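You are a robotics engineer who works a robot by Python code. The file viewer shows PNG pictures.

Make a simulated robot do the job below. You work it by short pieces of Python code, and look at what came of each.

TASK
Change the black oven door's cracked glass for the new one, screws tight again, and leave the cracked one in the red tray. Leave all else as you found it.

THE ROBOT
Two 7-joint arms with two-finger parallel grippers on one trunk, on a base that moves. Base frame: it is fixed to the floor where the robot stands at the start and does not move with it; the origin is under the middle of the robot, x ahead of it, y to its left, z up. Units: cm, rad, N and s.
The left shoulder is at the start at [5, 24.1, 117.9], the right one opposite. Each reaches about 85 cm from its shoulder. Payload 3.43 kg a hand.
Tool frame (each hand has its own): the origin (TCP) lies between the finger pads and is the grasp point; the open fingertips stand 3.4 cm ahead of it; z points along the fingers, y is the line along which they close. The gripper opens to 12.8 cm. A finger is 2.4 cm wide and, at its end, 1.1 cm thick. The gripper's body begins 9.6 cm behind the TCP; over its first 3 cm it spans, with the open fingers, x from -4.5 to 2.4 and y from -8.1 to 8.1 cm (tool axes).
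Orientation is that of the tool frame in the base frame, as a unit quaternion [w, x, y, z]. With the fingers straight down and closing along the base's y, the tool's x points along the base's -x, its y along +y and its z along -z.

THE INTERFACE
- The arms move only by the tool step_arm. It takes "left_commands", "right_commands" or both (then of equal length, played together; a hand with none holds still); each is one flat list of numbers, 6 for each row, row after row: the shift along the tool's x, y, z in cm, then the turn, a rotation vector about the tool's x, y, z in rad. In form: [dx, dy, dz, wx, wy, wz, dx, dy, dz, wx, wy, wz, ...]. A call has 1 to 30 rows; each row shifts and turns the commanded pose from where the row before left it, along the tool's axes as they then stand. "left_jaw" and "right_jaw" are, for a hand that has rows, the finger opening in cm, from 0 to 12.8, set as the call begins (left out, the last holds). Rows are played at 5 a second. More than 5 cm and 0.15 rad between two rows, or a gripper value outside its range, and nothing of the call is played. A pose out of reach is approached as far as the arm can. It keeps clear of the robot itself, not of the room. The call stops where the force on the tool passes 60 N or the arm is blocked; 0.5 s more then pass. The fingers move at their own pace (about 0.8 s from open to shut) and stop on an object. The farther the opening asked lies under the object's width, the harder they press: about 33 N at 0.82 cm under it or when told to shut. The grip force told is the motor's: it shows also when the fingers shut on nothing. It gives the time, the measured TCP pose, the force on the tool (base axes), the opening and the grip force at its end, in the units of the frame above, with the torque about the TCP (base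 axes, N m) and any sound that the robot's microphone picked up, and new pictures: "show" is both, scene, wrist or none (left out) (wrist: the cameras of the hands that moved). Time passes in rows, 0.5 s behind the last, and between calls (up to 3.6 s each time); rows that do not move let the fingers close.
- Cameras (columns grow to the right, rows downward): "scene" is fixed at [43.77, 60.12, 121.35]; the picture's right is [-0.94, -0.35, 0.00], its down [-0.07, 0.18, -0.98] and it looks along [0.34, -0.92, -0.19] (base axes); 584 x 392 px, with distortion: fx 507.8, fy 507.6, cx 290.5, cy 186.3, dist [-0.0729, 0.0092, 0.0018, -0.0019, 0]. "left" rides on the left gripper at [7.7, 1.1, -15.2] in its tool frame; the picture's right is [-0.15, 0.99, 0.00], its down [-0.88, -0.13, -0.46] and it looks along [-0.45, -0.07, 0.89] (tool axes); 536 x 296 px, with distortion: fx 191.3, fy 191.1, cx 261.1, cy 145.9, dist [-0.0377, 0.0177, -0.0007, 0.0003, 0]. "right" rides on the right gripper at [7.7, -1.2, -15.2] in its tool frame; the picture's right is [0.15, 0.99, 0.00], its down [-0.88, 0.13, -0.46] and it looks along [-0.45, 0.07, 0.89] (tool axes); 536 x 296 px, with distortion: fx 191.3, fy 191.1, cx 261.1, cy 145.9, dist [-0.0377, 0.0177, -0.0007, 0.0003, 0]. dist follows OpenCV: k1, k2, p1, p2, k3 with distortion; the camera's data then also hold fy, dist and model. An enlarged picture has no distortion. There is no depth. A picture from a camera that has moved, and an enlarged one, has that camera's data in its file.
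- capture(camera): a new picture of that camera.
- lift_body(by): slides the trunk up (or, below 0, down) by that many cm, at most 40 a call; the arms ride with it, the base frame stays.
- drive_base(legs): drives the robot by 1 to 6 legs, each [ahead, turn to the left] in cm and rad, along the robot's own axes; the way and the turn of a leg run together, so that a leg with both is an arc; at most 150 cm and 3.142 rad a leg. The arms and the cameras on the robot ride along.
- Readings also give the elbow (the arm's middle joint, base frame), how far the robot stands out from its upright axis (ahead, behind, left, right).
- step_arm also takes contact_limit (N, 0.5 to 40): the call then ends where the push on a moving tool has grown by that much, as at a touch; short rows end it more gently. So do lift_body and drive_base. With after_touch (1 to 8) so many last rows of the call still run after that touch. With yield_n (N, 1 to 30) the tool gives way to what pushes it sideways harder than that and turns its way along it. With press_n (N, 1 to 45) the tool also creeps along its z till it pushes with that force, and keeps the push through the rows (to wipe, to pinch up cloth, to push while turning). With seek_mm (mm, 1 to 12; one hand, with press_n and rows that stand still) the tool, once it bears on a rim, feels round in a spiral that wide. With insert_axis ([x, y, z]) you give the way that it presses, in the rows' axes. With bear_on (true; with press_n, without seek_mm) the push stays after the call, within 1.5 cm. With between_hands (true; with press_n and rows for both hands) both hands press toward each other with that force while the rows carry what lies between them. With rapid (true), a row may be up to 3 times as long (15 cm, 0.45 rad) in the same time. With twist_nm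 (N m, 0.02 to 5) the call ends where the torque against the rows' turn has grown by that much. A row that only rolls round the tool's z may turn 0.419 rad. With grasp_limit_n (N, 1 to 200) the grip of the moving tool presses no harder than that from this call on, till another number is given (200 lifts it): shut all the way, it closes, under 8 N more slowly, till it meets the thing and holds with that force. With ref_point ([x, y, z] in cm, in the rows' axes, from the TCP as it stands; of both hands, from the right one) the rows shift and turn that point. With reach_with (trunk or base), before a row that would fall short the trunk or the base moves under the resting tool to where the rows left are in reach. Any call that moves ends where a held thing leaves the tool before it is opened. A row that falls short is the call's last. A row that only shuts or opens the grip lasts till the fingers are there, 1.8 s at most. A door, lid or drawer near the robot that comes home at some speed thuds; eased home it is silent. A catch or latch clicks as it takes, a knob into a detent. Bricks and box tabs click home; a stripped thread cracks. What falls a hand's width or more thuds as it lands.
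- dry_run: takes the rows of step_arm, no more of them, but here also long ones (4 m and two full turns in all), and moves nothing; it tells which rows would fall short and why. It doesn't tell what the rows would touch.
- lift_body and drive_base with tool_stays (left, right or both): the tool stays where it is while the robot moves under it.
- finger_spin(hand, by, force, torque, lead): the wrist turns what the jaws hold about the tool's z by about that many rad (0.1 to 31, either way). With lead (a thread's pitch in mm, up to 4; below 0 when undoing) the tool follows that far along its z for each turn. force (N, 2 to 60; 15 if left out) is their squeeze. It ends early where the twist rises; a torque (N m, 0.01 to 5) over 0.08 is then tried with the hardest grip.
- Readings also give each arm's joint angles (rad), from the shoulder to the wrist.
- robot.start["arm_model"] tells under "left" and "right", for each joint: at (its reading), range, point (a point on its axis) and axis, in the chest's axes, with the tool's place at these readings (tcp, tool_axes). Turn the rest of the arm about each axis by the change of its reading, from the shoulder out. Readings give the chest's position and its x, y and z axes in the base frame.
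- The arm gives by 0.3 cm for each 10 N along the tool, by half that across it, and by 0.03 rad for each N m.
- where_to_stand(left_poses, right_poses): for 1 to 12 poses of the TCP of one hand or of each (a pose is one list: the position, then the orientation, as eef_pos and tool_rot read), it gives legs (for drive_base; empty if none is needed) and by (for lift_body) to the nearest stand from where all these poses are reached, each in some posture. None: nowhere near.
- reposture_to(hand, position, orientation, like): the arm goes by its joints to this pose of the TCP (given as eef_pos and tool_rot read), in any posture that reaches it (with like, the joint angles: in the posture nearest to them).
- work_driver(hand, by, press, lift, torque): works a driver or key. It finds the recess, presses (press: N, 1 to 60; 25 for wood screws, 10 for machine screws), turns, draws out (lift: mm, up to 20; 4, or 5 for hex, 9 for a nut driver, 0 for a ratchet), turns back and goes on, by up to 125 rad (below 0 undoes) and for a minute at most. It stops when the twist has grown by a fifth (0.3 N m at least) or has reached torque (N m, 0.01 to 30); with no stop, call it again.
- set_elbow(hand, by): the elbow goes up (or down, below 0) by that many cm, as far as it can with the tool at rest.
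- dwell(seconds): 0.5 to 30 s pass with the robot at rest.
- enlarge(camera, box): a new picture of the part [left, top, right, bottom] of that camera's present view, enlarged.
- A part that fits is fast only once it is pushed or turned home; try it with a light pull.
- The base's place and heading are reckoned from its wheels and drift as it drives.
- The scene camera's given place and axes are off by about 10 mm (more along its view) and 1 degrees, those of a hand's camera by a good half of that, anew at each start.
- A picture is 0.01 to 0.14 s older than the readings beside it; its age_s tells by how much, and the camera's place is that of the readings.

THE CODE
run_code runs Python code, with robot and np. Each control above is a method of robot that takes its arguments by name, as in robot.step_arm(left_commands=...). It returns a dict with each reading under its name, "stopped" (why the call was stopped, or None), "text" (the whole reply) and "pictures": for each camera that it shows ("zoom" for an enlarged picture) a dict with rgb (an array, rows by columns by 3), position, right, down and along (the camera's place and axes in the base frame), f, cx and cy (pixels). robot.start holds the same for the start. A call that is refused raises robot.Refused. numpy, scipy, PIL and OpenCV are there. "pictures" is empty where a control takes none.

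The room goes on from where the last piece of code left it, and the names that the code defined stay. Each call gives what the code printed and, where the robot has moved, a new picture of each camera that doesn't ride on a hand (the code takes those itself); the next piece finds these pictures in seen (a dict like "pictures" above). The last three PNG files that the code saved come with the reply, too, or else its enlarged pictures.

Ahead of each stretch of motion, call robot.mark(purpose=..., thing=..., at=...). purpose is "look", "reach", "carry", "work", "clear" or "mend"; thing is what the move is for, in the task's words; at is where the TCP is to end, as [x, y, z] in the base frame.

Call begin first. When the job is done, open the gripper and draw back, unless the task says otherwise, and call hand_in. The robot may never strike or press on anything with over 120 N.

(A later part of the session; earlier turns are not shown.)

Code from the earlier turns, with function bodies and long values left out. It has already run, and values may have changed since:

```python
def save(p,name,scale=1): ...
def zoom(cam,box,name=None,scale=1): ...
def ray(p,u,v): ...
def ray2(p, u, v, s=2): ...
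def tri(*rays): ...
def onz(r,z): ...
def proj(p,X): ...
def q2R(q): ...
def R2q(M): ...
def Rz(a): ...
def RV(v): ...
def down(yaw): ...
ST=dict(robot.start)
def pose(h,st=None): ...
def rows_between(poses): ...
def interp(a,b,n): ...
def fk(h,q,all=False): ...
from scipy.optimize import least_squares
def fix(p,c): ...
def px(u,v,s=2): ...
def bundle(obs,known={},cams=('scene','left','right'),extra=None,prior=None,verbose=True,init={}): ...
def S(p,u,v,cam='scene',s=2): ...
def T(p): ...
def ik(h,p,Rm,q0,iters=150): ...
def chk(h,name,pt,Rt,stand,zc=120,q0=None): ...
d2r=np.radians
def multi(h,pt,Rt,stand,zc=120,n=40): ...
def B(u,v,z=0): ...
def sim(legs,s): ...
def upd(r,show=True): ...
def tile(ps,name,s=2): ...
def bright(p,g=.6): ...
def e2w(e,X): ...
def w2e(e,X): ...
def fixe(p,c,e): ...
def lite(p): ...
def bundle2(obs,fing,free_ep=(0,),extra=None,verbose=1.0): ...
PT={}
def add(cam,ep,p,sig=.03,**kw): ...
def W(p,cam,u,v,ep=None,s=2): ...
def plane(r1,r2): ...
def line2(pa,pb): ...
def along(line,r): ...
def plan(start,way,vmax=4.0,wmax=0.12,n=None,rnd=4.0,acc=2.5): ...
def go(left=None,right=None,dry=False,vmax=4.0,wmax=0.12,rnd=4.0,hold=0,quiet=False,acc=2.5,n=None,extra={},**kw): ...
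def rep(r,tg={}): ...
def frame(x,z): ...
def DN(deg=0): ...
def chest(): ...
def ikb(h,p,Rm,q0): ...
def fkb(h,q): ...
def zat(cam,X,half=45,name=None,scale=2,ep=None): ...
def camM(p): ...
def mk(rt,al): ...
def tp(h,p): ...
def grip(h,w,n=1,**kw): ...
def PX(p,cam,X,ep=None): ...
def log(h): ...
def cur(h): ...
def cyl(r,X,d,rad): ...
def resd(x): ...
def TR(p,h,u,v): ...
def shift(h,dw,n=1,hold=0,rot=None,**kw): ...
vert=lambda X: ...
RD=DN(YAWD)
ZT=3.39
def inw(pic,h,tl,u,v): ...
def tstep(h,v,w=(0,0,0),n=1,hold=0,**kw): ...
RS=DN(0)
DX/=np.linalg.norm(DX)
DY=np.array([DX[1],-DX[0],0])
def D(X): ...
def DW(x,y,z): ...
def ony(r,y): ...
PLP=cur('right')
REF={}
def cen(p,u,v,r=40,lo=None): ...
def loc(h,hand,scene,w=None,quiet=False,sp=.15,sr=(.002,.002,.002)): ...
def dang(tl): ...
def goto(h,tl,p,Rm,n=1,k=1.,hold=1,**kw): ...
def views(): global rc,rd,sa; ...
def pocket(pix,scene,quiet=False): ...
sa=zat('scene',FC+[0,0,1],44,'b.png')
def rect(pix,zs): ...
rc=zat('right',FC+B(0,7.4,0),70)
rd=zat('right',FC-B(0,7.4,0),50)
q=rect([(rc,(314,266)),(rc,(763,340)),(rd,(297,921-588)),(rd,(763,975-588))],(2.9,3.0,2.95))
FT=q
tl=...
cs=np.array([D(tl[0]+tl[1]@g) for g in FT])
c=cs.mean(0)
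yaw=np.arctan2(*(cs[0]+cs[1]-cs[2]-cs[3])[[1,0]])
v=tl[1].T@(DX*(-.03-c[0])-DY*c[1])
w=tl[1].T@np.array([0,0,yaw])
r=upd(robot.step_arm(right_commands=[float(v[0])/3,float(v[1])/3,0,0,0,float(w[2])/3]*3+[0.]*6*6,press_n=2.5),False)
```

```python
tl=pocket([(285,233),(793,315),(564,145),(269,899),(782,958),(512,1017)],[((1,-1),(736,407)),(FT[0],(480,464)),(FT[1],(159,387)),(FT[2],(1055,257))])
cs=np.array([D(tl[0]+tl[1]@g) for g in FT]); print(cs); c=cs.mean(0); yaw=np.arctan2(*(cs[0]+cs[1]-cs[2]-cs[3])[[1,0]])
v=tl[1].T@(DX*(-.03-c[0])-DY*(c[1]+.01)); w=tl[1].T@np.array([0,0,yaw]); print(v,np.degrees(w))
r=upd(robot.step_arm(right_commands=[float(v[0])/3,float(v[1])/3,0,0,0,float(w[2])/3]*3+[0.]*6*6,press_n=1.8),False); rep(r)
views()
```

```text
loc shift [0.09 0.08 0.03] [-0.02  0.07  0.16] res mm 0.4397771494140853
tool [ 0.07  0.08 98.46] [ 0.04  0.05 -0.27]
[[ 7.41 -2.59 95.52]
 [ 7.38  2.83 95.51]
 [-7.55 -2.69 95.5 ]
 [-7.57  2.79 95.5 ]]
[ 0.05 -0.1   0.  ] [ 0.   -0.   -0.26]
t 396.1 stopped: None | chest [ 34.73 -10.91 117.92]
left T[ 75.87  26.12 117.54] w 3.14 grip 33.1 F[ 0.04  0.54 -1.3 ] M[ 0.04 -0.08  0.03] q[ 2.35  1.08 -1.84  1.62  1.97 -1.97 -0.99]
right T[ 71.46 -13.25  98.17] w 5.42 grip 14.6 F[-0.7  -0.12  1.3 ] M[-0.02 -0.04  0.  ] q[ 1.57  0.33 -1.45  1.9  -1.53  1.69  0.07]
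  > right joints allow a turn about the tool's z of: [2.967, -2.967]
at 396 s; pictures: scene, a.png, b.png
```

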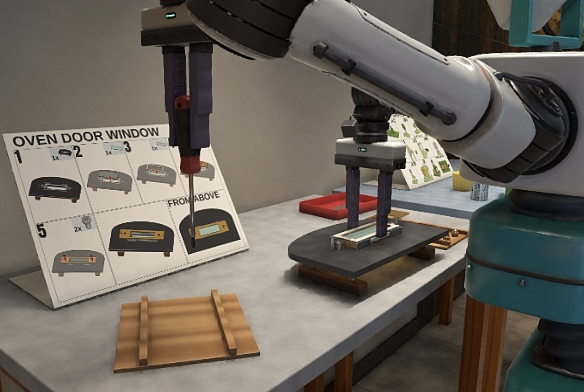

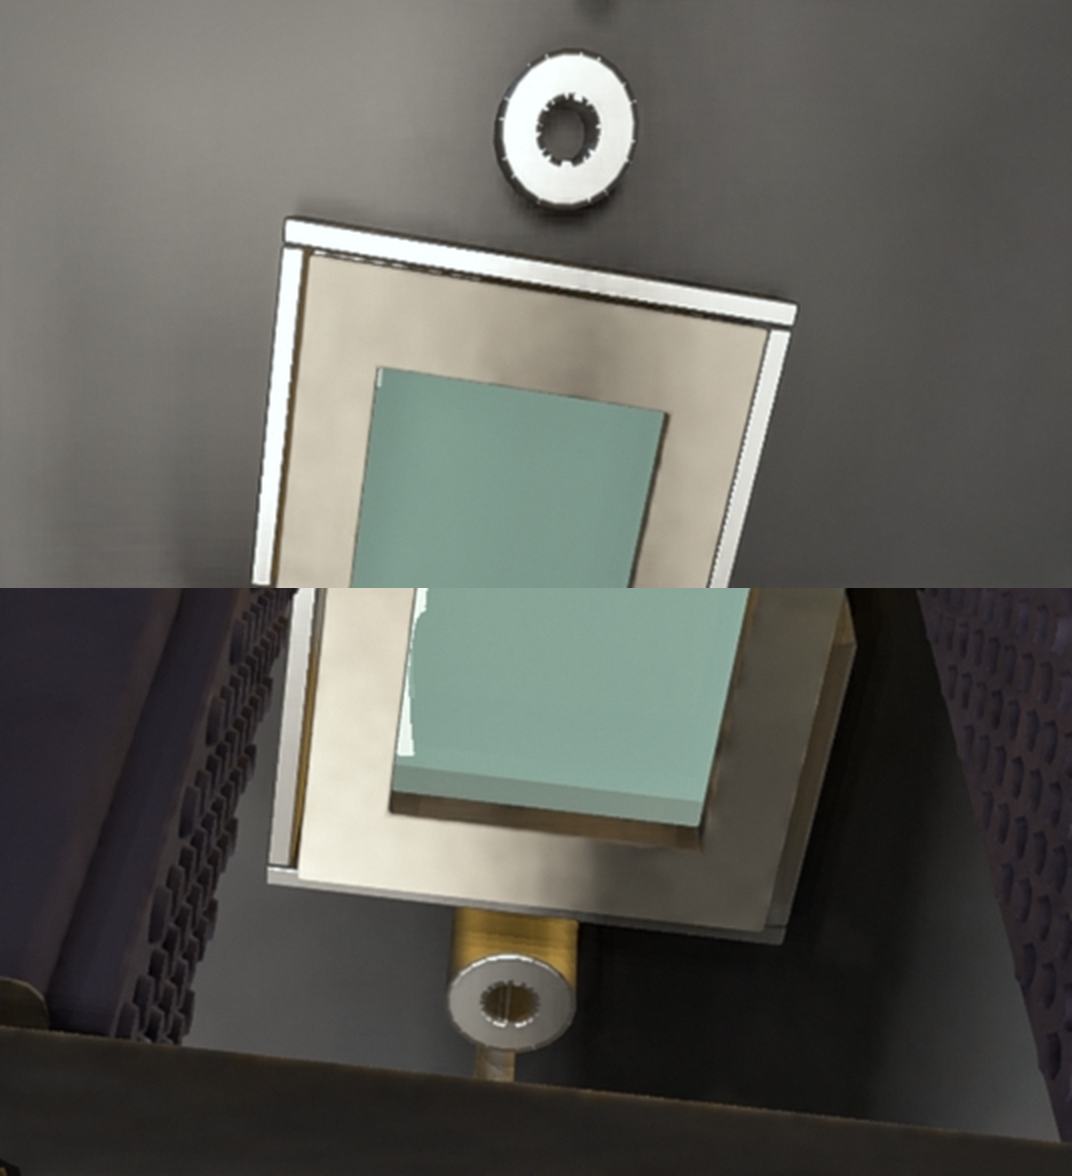

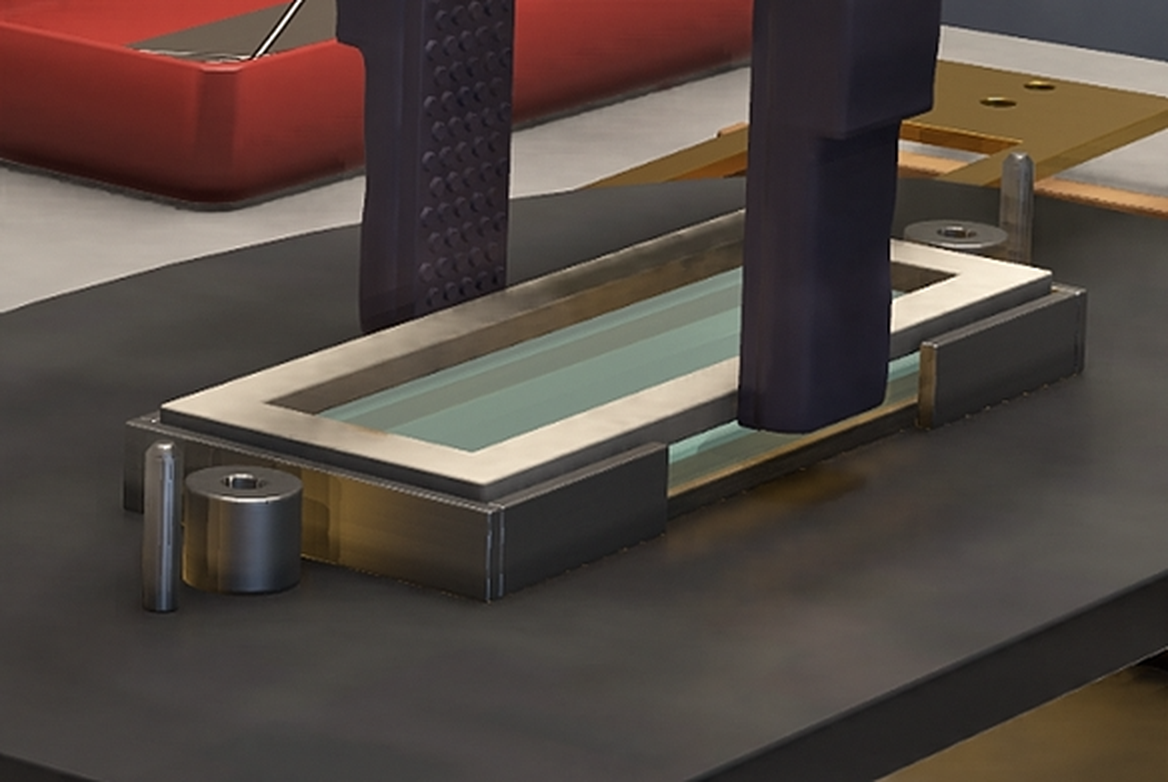

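```python
grip('right',7.3)
a=cur('right'); tg=PLP[0]+B(0,-.1,1.0)
robot.mark(purpose='reach',thing='brass retaining plate',at=[float(x) for x in PLP[0]])
go(right=[(a[0]+[0,0,4.5],a[1]),(tg+[0,0,7.5],PLP[1]),(tg,PLP[1])],hold=1,rnd=3)
PC=PLP[0]-[0,0,3.1]
rc=zat('right',PC+B(0,8,0),70); rd=zat('right',PC-B(0,7.4,0),50); tile([rc,rd],'a.png')
sa=zat('scene',PC+[0,0,1],44,'b.png'); sb=zoom('scene',[320,205,408,264],'c.png',2)
```

```text
t 396.9 stopped: None | chest [ 34.75 -10.91 117.92]
left T[ 75.88  26.13 117.53] w 3.14 grip 32.5 F[ 0.44  0.25 -0.5 ] M[0.01 0.03 0.  ] q[ 2.35  1.08 -1.84  1.62  1.97 -1.97 -0.99]
right T[ 71.45 -13.46  97.94] w 7.31 grip 0.0 F[ 0.54 -0.04  0.8 ] M[ 0.   -0.01 -0.04] q[ 1.57  0.33 -1.45  1.9  -1.53  1.69  0.07]
  > right joints allow a turn about the tool's z of: [2.967, -2.967]
t 399.9 stopped: None | chest [ 34.77 -11.   117.98]
left T[ 75.88  26.13 117.54] w 3.14 grip 32.7 F[-0.69  0.2  -0.2 ] M[0.03 0.02 0.  ] q[ 2.35  1.08 -1.84  1.63  1.96 -1.96 -0.99]
right T[ 83.97 -40.95  94.11] w 7.31 grip 0.1 F[0.7  0.44 0.2 ] M[0.03 0.03 0.01] q[ 1.5   0.93 -1.48  1.63 -1.61  1.61 -0.87] err [-0.04 -0.08 -0.02] [0.15 0.02 0.02] deg
  > right joints allow a turn about the tool's z of: [3.84, -2.094]
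at 400 s; pictures: scene, a.png, b.png, c.png
```

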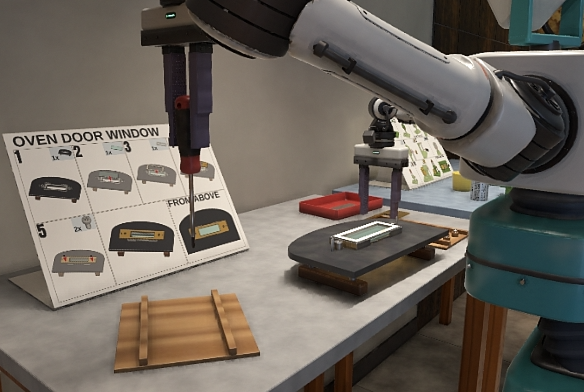

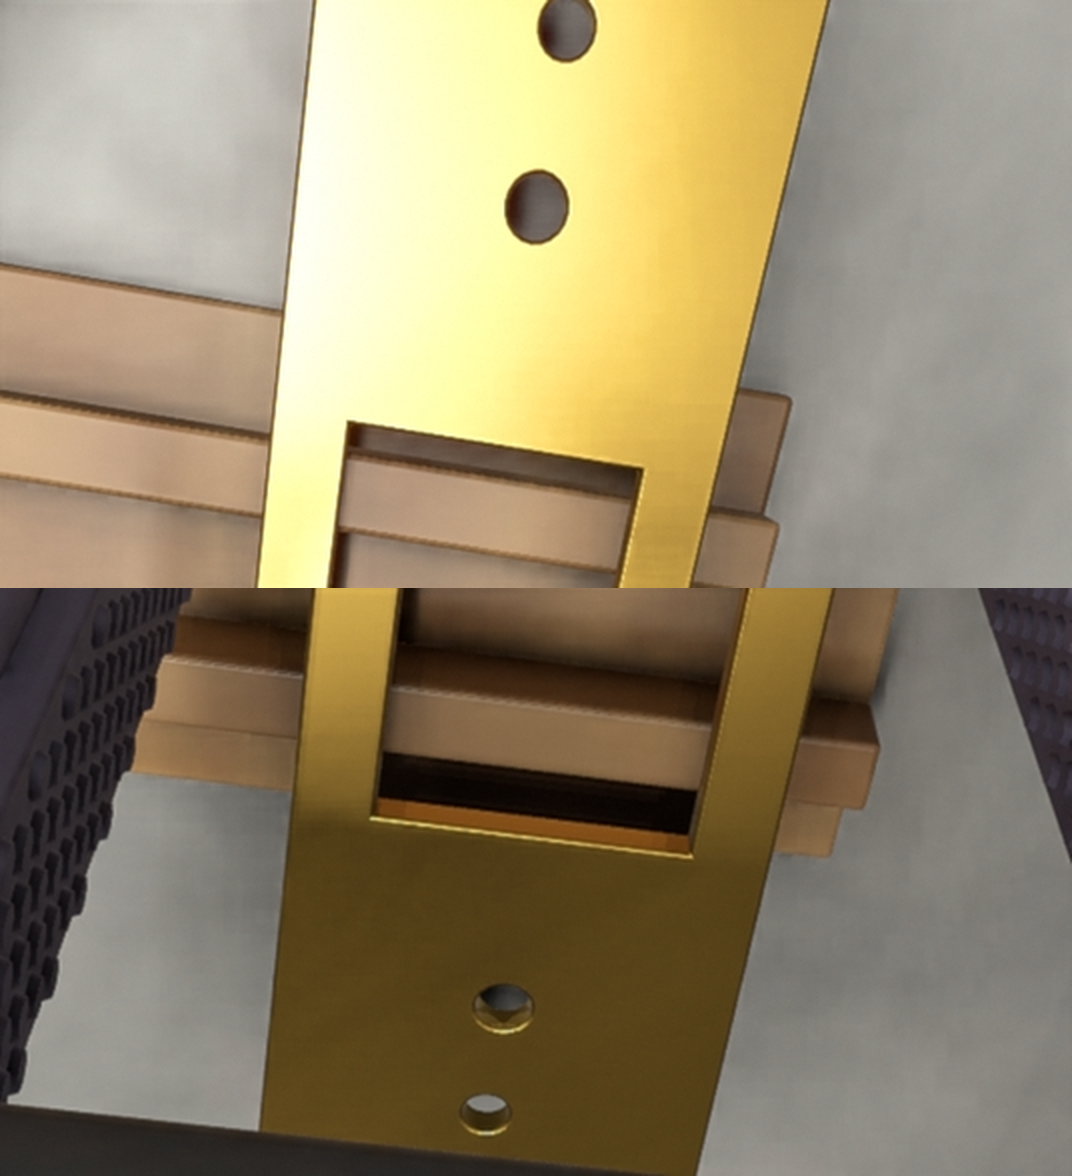

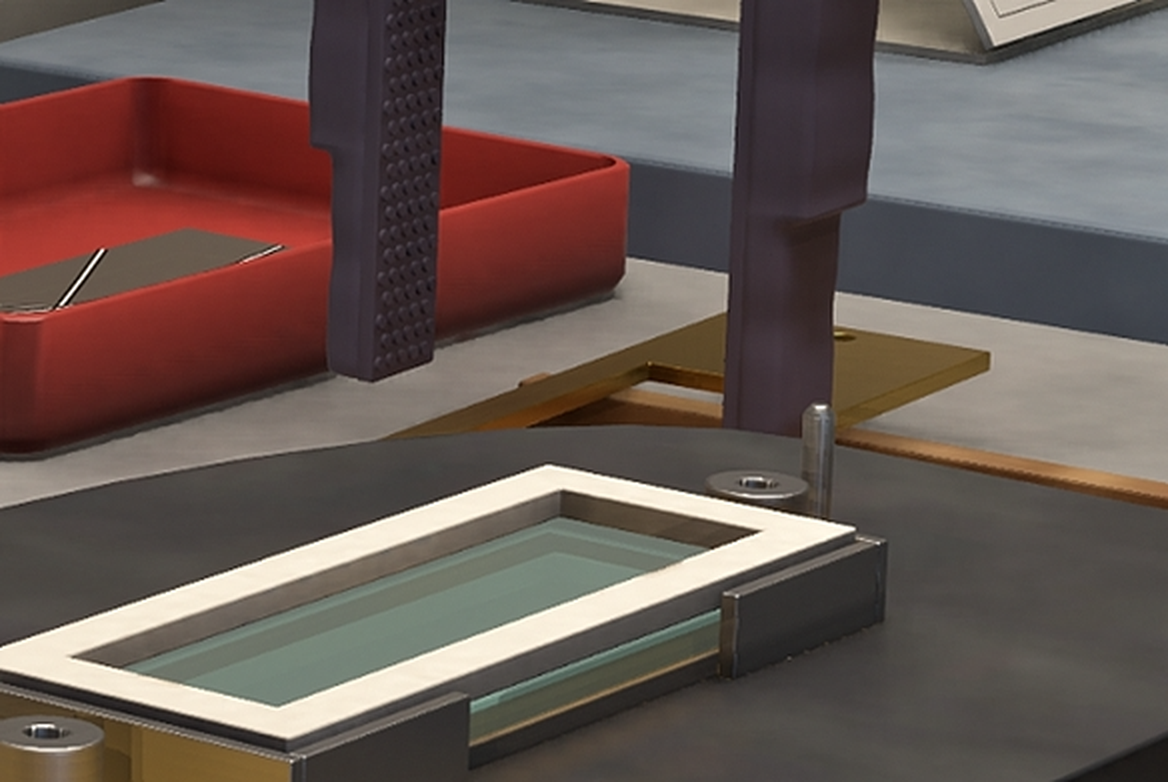

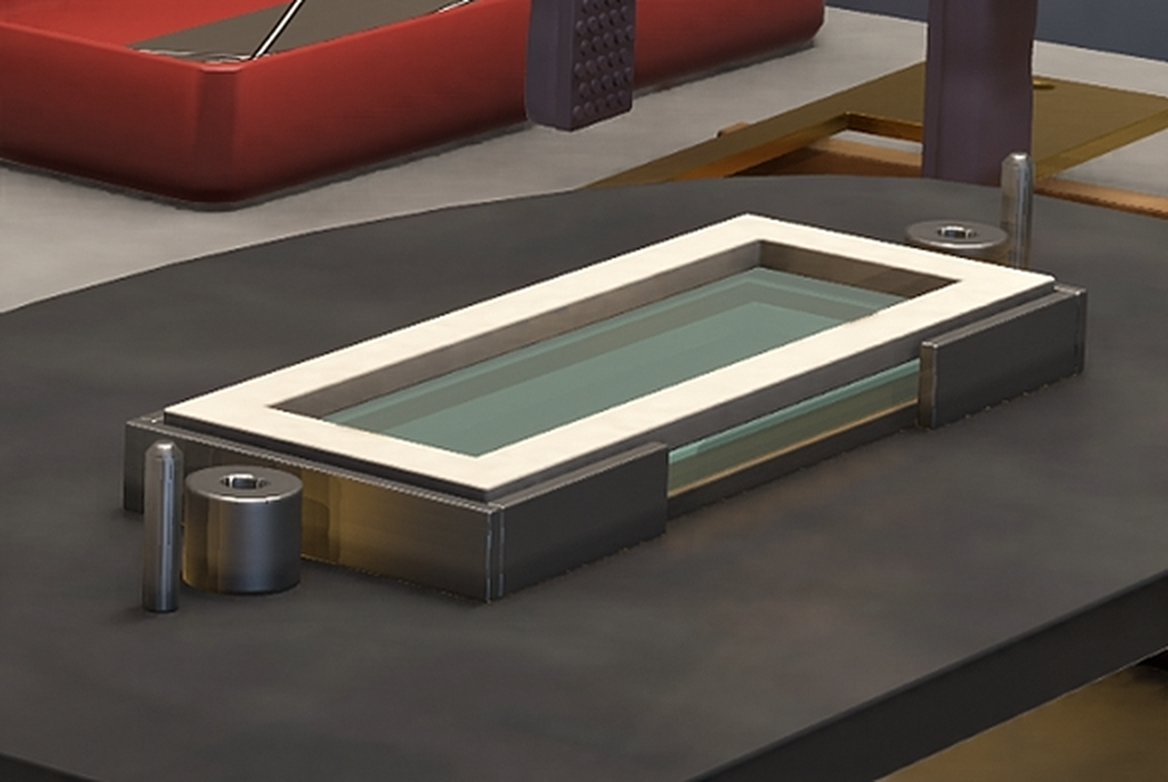

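```python
def holes(p1,uv1,p2,uv2):
    z=least_squares(lambda z:np.linalg.norm(onz(TR(p1,'right',*uv1),z[0])-onz(TR(p2,'right',*uv2),z[0]))-18.27,[3.]).x[0]
    return onz(TR(p1,'right',*uv1),z),onz(TR(p2,'right',*uv2),z)
hL,hR=holes(rc,(537,207),rd,(504,420)); print(hL,hR)
c4,e4=tri(W(rd,'right',693,270),W(sa,'scene',650,363)); tl=loc('right',[(rd,c4,(693,270))],[(sa,(-1,1),(432,360)),(sa,(1,1),(372,382))]); zc=(tl[1].T@(c4-tl[0]))[2]; print(T(c4),e4,zc)
c=(hL+hR)/2; zz=(c[2]+zc)/2; yaw=np.arctan2(hL[1]-hR[1],hL[0]-hR[0])
tstep('right',[c[0]*.7,c[1]*.7,zz-2.95],[0,0,yaw*.7],n=2)
grip('right',0,n=2,grasp_limit_n=25)
a=cur('right'); tg=DW(0,0,99.85)+B(0,-.1,0)
robot.mark(purpose='carry',thing='brass retaining plate',at=[float(x) for x in DW(0,0,98.65)])
if ST['right_width']>5.5:
    go(right=[(a[0]+[0,0,9],a[1]),(tg+B(0,-1,3),RD),(tg,RD)],hold=1,rnd=2.5,vmax=3.5)
    rc=zat('right',DW(10,0,96),65); rd=zat('right',DW(-8.5,0,96),45); tile([rc,rd],'a.png'); sa=zoom('scene',[315,200,413,266],'b.png',2)
```

```text
[ 9.18 -0.04  4.1 ] [-9.09 -0.05  4.1 ]
loc shift [0.13 0.11 0.04] [-0.08  0.04 -0.16] res mm 0.8401802604190619
[ 85.85 -47.41  90.08] [0.12 0.12] 4.144511999585827
t 400.6 stopped: None | chest [ 34.78 -11.01 117.98]
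left T[ 75.88  26.12 117.54] w 3.14 grip 32.7 F[-0.57 -0.5  -0.7 ] M[ 0.01 -0.02 -0.02] q[ 2.35  1.08 -1.84  1.63  1.96 -1.96 -0.99]
right T[ 83.86 -40.83  92.88] w 7.31 grip 0.0 F[-0.1  -0.35 -0.1 ] M[-0.02  0.    0.02] q[ 1.48  0.93 -1.49  1.64 -1.62  1.58 -0.86]
  > right joints allow a turn about the tool's z of: [3.84, -2.094]
t 402.0 stopped: None | chest [ 34.77 -11.   117.98]
left T[ 75.87  26.12 117.54] w 3.14 grip 32.4 F[ 0.44 -0.38 -0.5 ] M[ 0.02 -0.03  0.02] q[ 2.35  1.08 -1.84  1.63  1.96 -1.96 -0.99]
right T[ 83.86 -40.82  92.88] w 5.78 grip 23.4 F[-0.12  0.38 -0.2 ] M[0.02 0.01 0.04] q[ 1.48  0.93 -1.49  1.64 -1.62  1.58 -0.86]
  > right joints allow a turn about the tool's z of: [3.84, -2.094]
t 405.2 stopped: None | chest [ 34.81 -10.89 117.65]
left T[ 75.89  26.13 117.52] w 3.14 grip 32.6 F[-0.69  0.51 -0.3 ] M[-0.02 -0.01 -0.02] q[ 2.35  1.08 -1.84  1.62  1.97 -1.97 -0.99]
right T[ 71.84 -13.54  99.62] w 5.78 grip 23.5 F[ 0.25 -0.44 -2.5 ] M[ 0.01 -0.02  0.  ] q[ 1.65  0.33 -1.47  1.89 -1.46  1.66  0.06] err [ 0.34 -0.03 -0.23] [ 0.05  0.25 -0.19] deg
  > right joints allow a turn about the tool's z of: [2.967, -2.967]
at 405 s; pictures: scene, a.png, b.png
```

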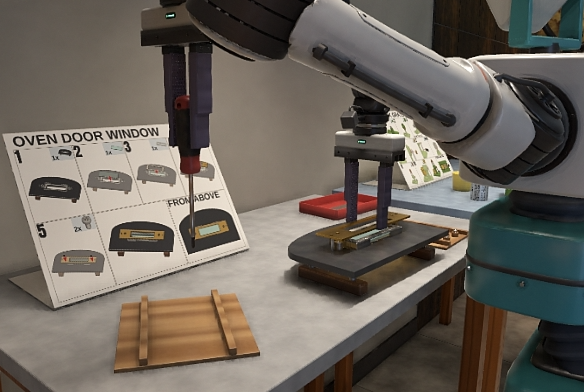

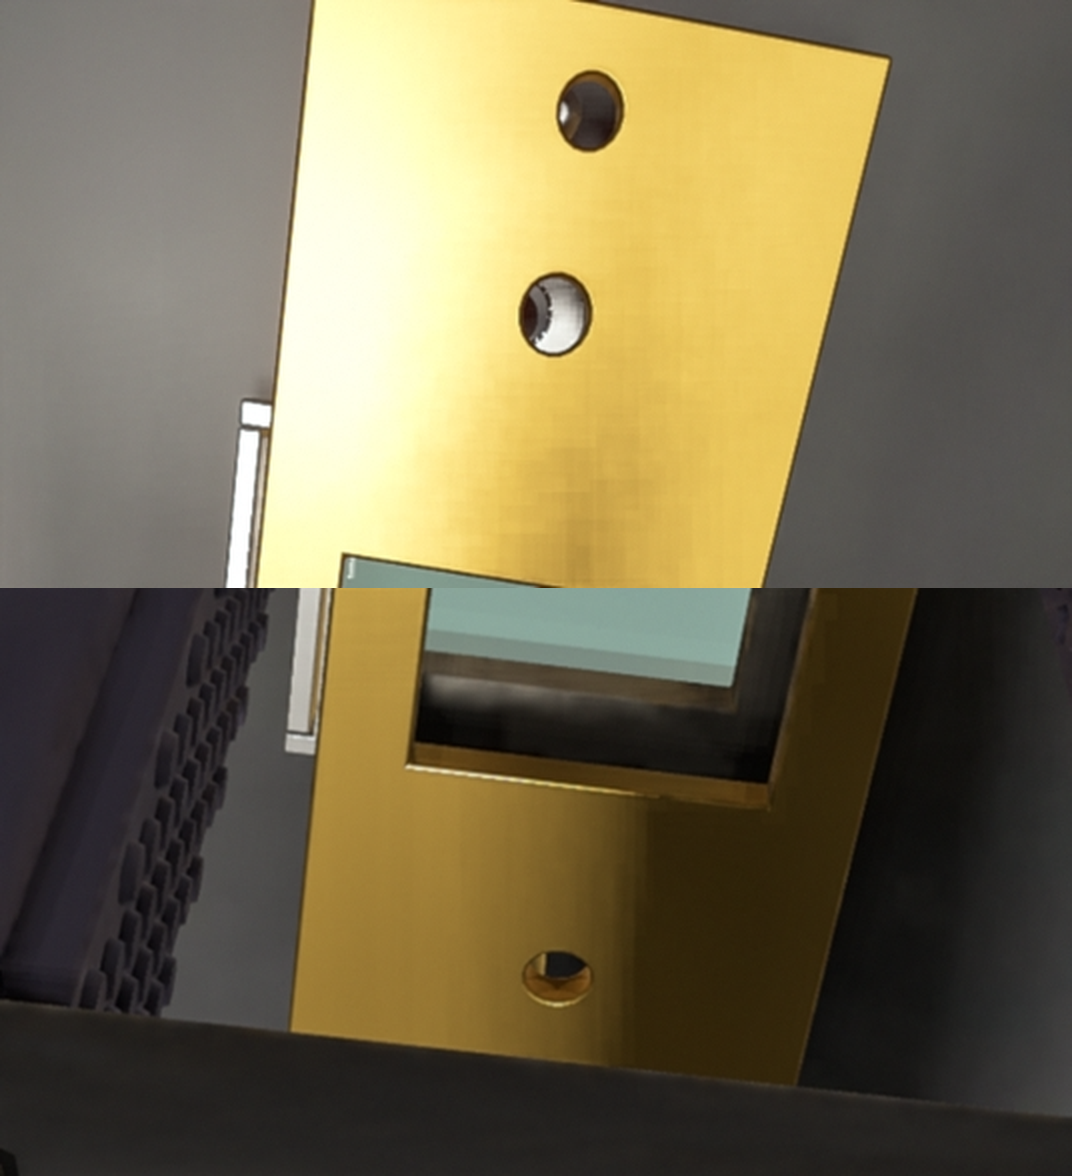

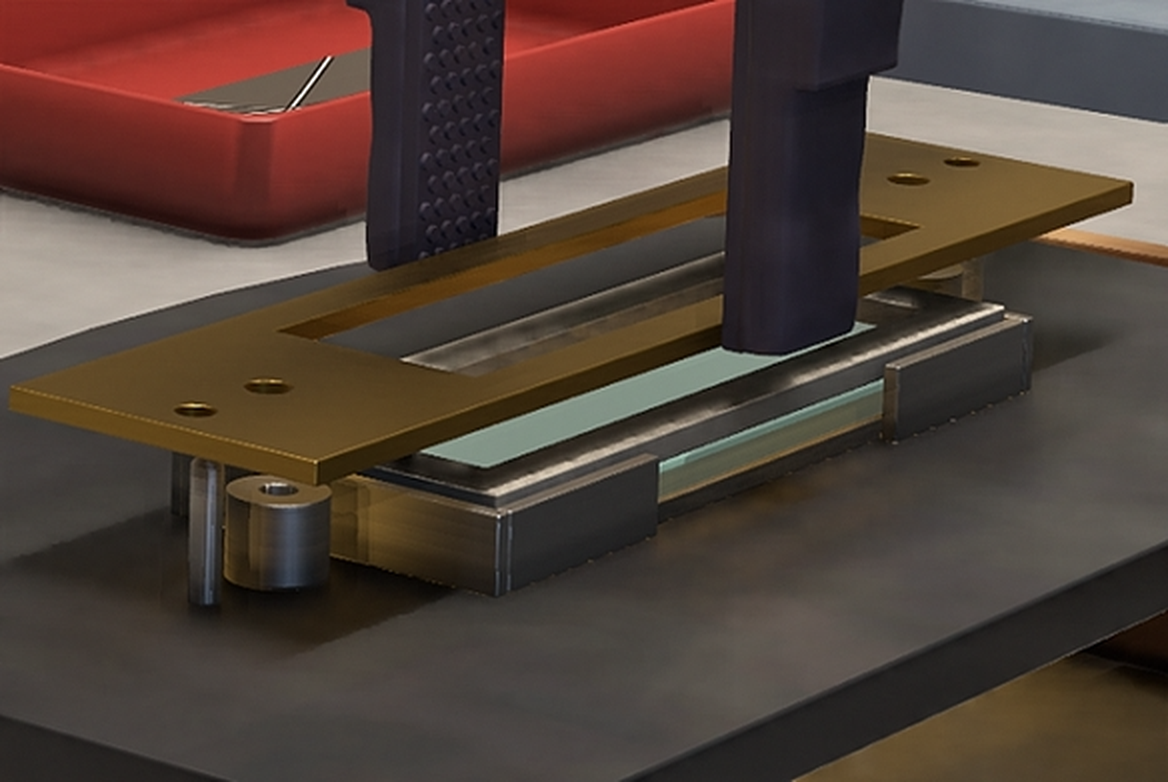

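```python
hL,hR=holes(rc,(555,314),rd,(558,979-588)); pL=onz(TR(rc,'right',590,111),hL[2]); pR=hR-(pL-hL); print(hL,hR,pL)
tl=loc('right',[(rc,REF['wNL'],(242,400)),(rd,REF['wNR'],(285,751-588)),(rc,PT['pinL'],(561,112))],[(sa,(1,-1),(721,348)),(sa,hL,(268,386)),(sa,hR,(908,180)),(sa,pL,(195,410)),(sa,pR,(961,162))],sp=.3,sr=(.002,.002,.006))
A_,B_=D(tl[0]+tl[1]@pL),D(tl[0]+tl[1]@pR); print(A_,B_,D(PT['pinL']),D(PT['pinR']),dang(tl))
c=(A_+B_)/2; yaw=np.arctan2(A_[1]-B_[1],A_[0]-B_[0]); v=tl[1].T@(-DX*c[0]-DY*c[1])*.85; w=tl[1].T@np.array([0,0,yaw])*.85; print(v,np.degrees(w))
r=upd(robot.step_arm(right_commands=[float(v[0]),float(v[1]),.1,0,0,float(w[2])]+[0.]*6+[0,0,.22,0,0,0]*5,contact_limit=3),False); rep(r)
def pviews():
    global rc,rd,sa
    rc=zat('right',DW(10,0,96),65); rd=zat('right',DW(-8.5,0,96),45); tile([rc,rd],'a.png'); sa=zoom('scene',[315,200,413,266],'b.png',2)
pviews()
```

```text
[9.02 0.   2.97] [-9.25 -0.    2.97] [10.81  0.01  2.97]
loc shift [-0.06  0.11 -0.02] [0.   0.01 0.16] res mm 0.39083325105642164
[10.91  0.28 96.68] [-10.93   0.26  96.67] [10.97  0.   96.04] [-10.97   0.    96.03] [ 0.16  0.02 -0.02]
[ 0.01 -0.23  0.  ] [ 0.   -0.   -0.05]
t 406.8 stopped: stopped in row 5 (right hand): the force on the tool changed by as much as was asked; the commanded pose now lies on the row's line, as far along as the tool got | chest [ 34.81 -10.9  117.65]
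left T[ 75.89  26.12 117.53] w 3.14 grip 32.9 F[ 0.35  0.22 -0.8 ] M[-0.04  0.01 -0.01] q[ 2.35  1.08 -1.84  1.62  1.97 -1.97 -0.99]
right T[ 71.33 -13.46  99.27] w 5.78 grip 23.3 F[-0.76 -0.25 -2.8 ] M[-0.02  0.03 -0.03] q[ 1.64  0.33 -1.48  1.9  -1.47  1.66  0.07]
  > right joints allow a turn about the tool's z of: [2.967, -2.967]
  > stopped in row 5 (right hand): the force on the tool changed by as much as was asked; the commanded pose now lies on the row's line, as far along as the tool got
at 407 s; pictures: scene, a.png, b.png
```

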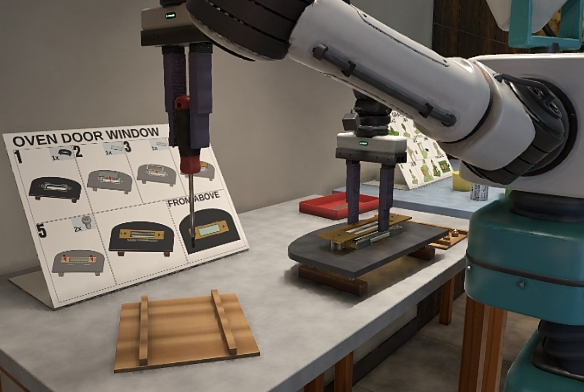

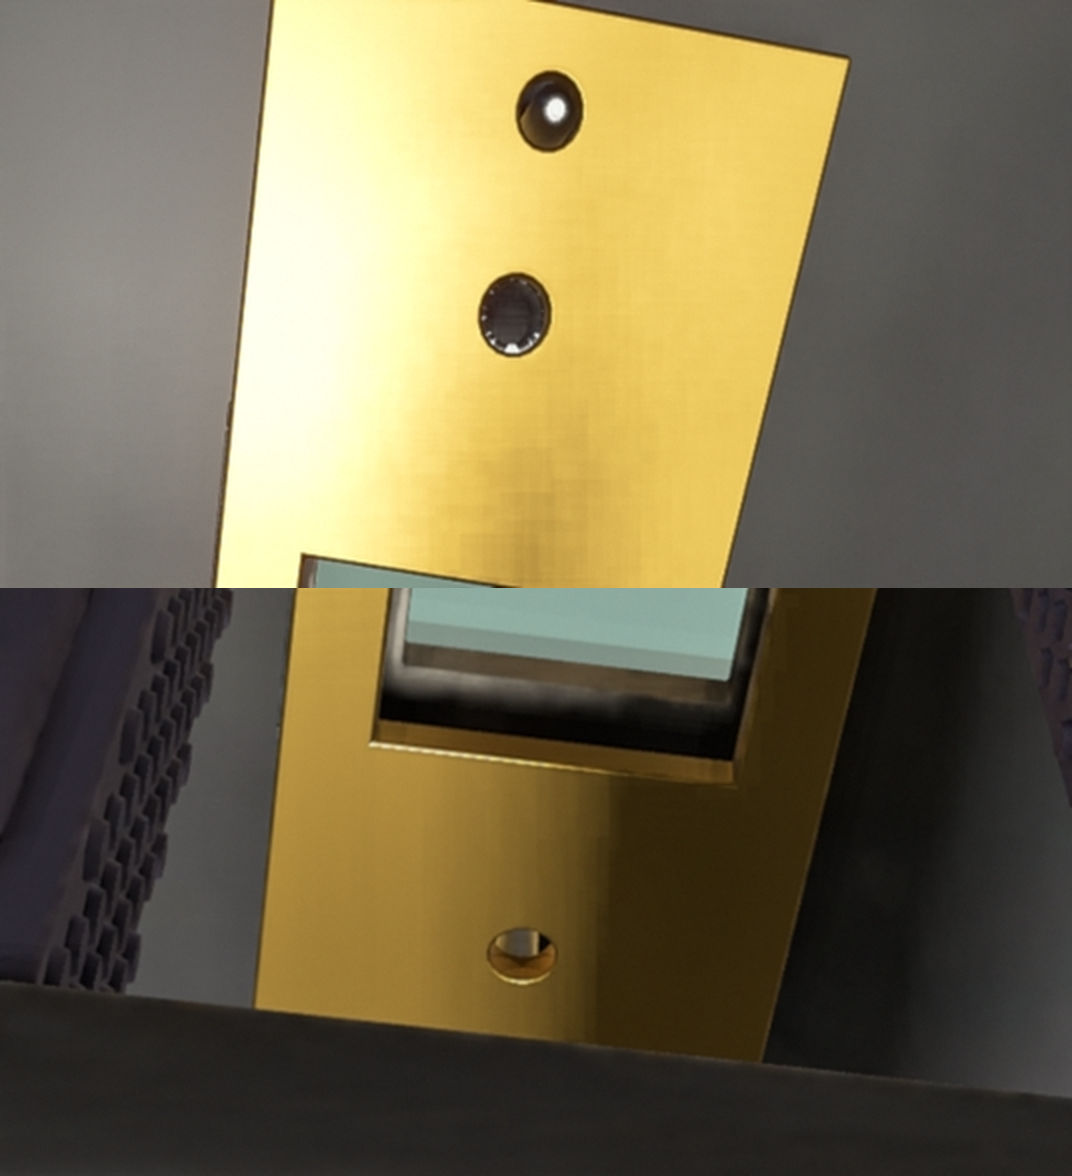

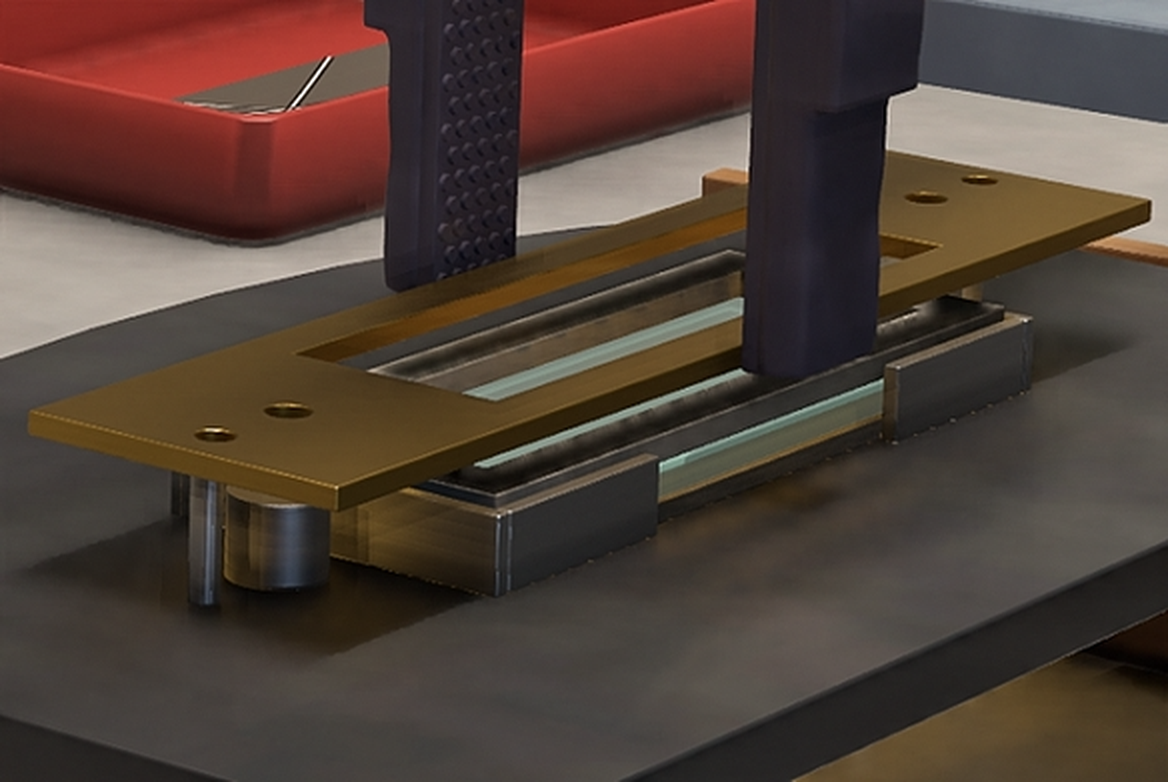

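```python
tl=loc('right',[(rc,PT['pinL'],(555,109))],[(sa,(1,-1),(742,370)),(sa,hL,(288,411)),(sa,hR,(926,198)),(sa,pL,(215,434)),(sa,pR,(980,179))],sp=.2,sr=(.002,.002,.003))
A_,B_=D(tl[0]+tl[1]@pL),D(tl[0]+tl[1]@pR); print(A_,B_,dang(tl))
c=(A_+B_)/2; yaw=np.arctan2(A_[1]-B_[1],A_[0]-B_[0]); v=tl[1].T@(-DX*c[0]-DY*c[1]); w=tl[1].T@np.array([0,0,yaw])*.7; print(v,np.degrees(w))
r=upd(robot.step_arm(right_commands=[float(v[0])/2,float(v[1])/2,0,0,0,float(w[2])/2]*2+[0.]*6*8,press_n=3),False); rep(r)
pviews()
```

```text
loc shift [0.03 0.12 0.08] [-0.07  0.02  0.  ] res mm 0.3089716250553506
[10.9  -0.08 96.38] [-10.94  -0.15  96.4 ] [ 0.12 -0.07 -0.15]
[ 0.02  0.11 -0.  ] [-0.   -0.   -0.13]
t 408.9 stopped: None | chest [ 34.8  -10.89 117.65]
left T[ 75.89  26.13 117.52] w 3.14 grip 32.2 F[ 0.95  0.31 -0.5 ] M[0. 0. 0.] q[ 2.35  1.08 -1.84  1.62  1.97 -1.97 -0.99]
right T[ 71.41 -13.48  98.55] w 5.78 grip 23.0 F[ 0.6   0.41 -0.6 ] M[-0.08  0.01  0.03] q[ 1.63  0.33 -1.49  1.9  -1.48  1.65  0.07]
  > right joints allow a turn about the tool's z of: [2.967, -2.967]
at 409 s; pictures: scene, a.png, b.png
```

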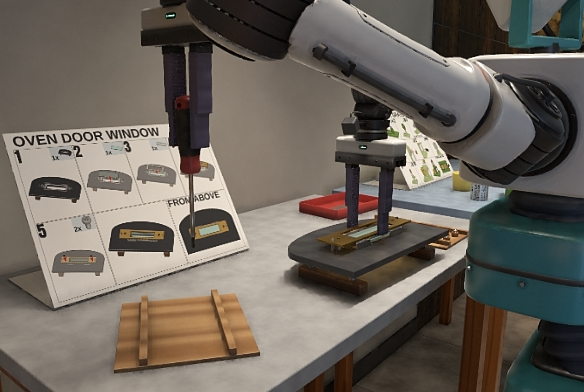

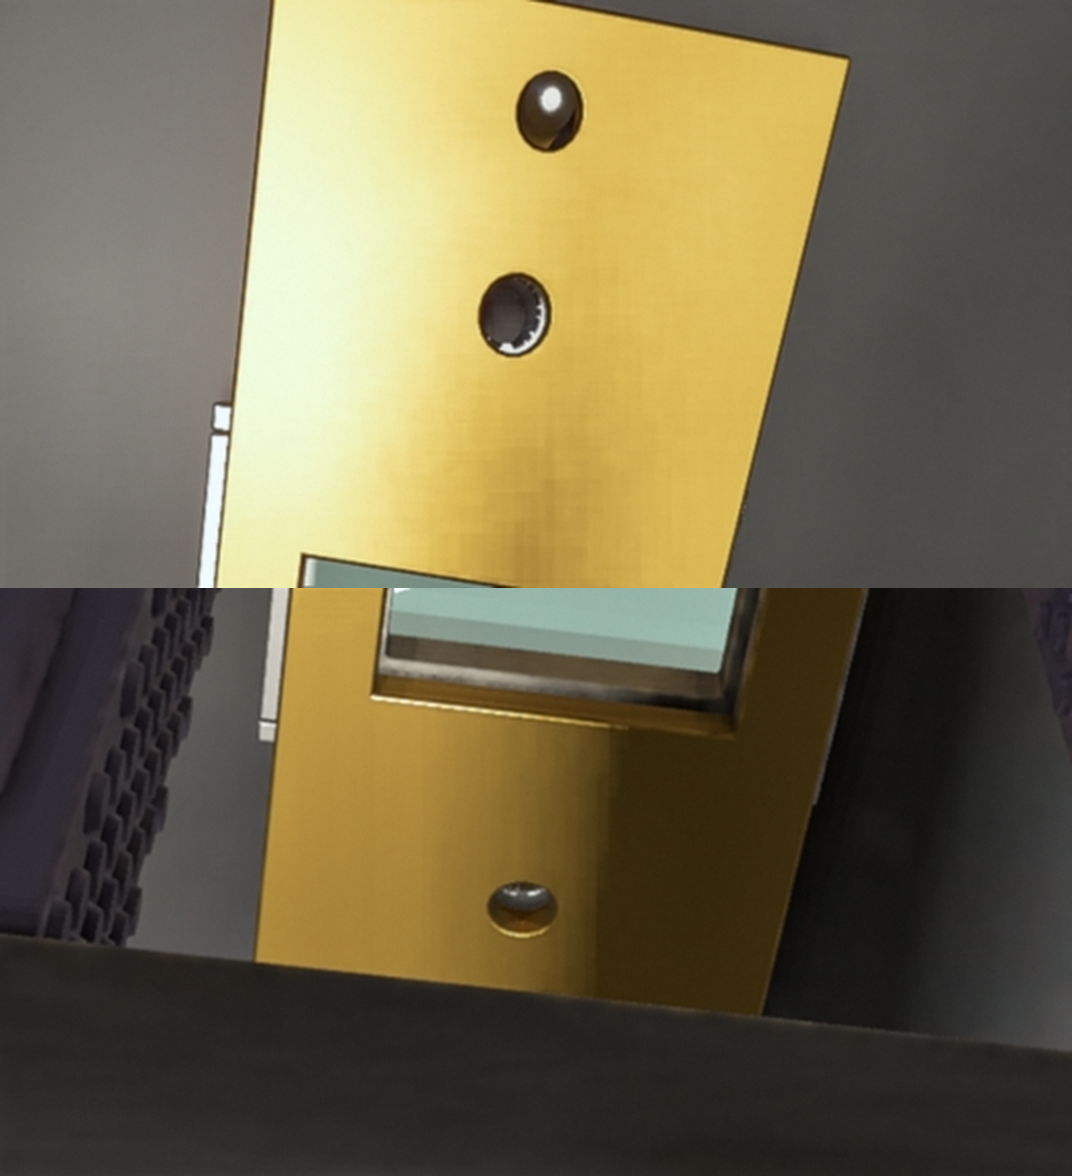

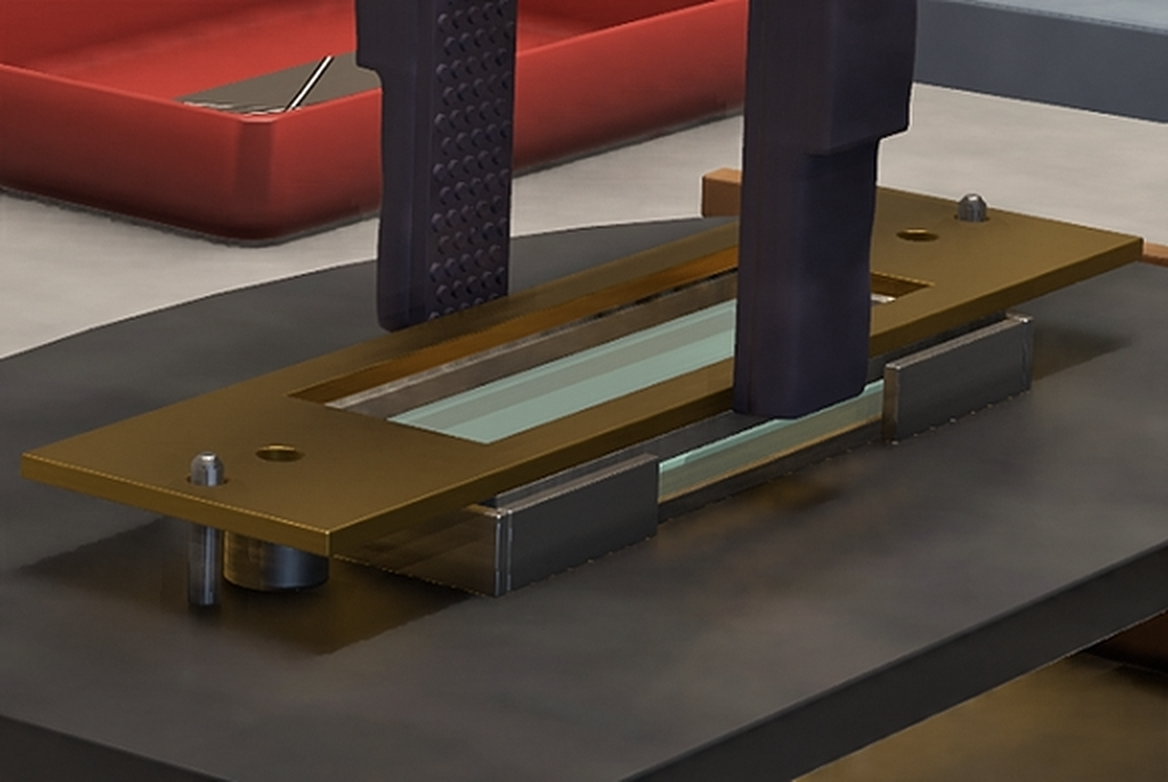

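```python
grip('right',7.2)
a=cur('right'); tg=PT['b1']+B(0,-.1,.57+ZT+.8)
robot.mark(purpose='reach',thing='left screw',at=[float(x) for x in PT['b1']+[0,0,3.55]])
go(right=[(a[0]+[0,0,4],a[1]),(tg+B(0,1,7),RS),(tg,RS)],hold=1,rnd=3)
ra=zat('right',PT['b1']+B(0,-2,.5),60,'a.png'); sa=zat('scene',PT['b1']+[0,0,1],40,'b.png'); sb=zoom('scene',[315,200,413,266],'c.png',2)
```

```text
t 409.9 stopped: None | chest [ 34.79 -10.89 117.65]
left T[ 75.88  26.13 117.53] w 3.14 grip 33.2 F[-0.29 -0.41 -0.5 ] M[ 0.03 -0.02 -0.01] q[ 2.35  1.08 -1.84  1.62  1.97 -1.97 -0.99]
right T[ 71.47 -13.51  98.52] w 7.17 grip 0.0 F[ 0.47 -0.16 -0.2 ] M[-0.    0.01  0.02] q[ 1.63  0.33 -1.49  1.9  -1.49  1.65  0.07]
  > right joints allow a turn about the tool's z of: [2.967, -2.967]
t 412.5 stopped: None | chest [ 34.87 -10.96 117.59]
left T[ 75.87  26.12 117.55] w 3.14 grip 32.5 F[ 0.79 -0.16 -0.9 ] M[0.03 0.02 0.01] q[ 2.35  1.07 -1.84  1.62  1.97 -1.97 -0.99]
right T[ 65.2  -38.57  94.33] w 7.17 grip 0.1 F[-0.28  0.54  0.5 ] M[-0.03  0.01  0.  ] q[ 1.49  1.3  -1.47  2.4  -1.57  1.6  -0.48] err [ 0.13 -0.31 -0.18] [ 0.12 -0.23  0.34] deg
  > right joints allow a turn about the tool's z of: [3.491, -2.443]
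at 413 s; pictures: scene, a.png, b.png, c.png
```

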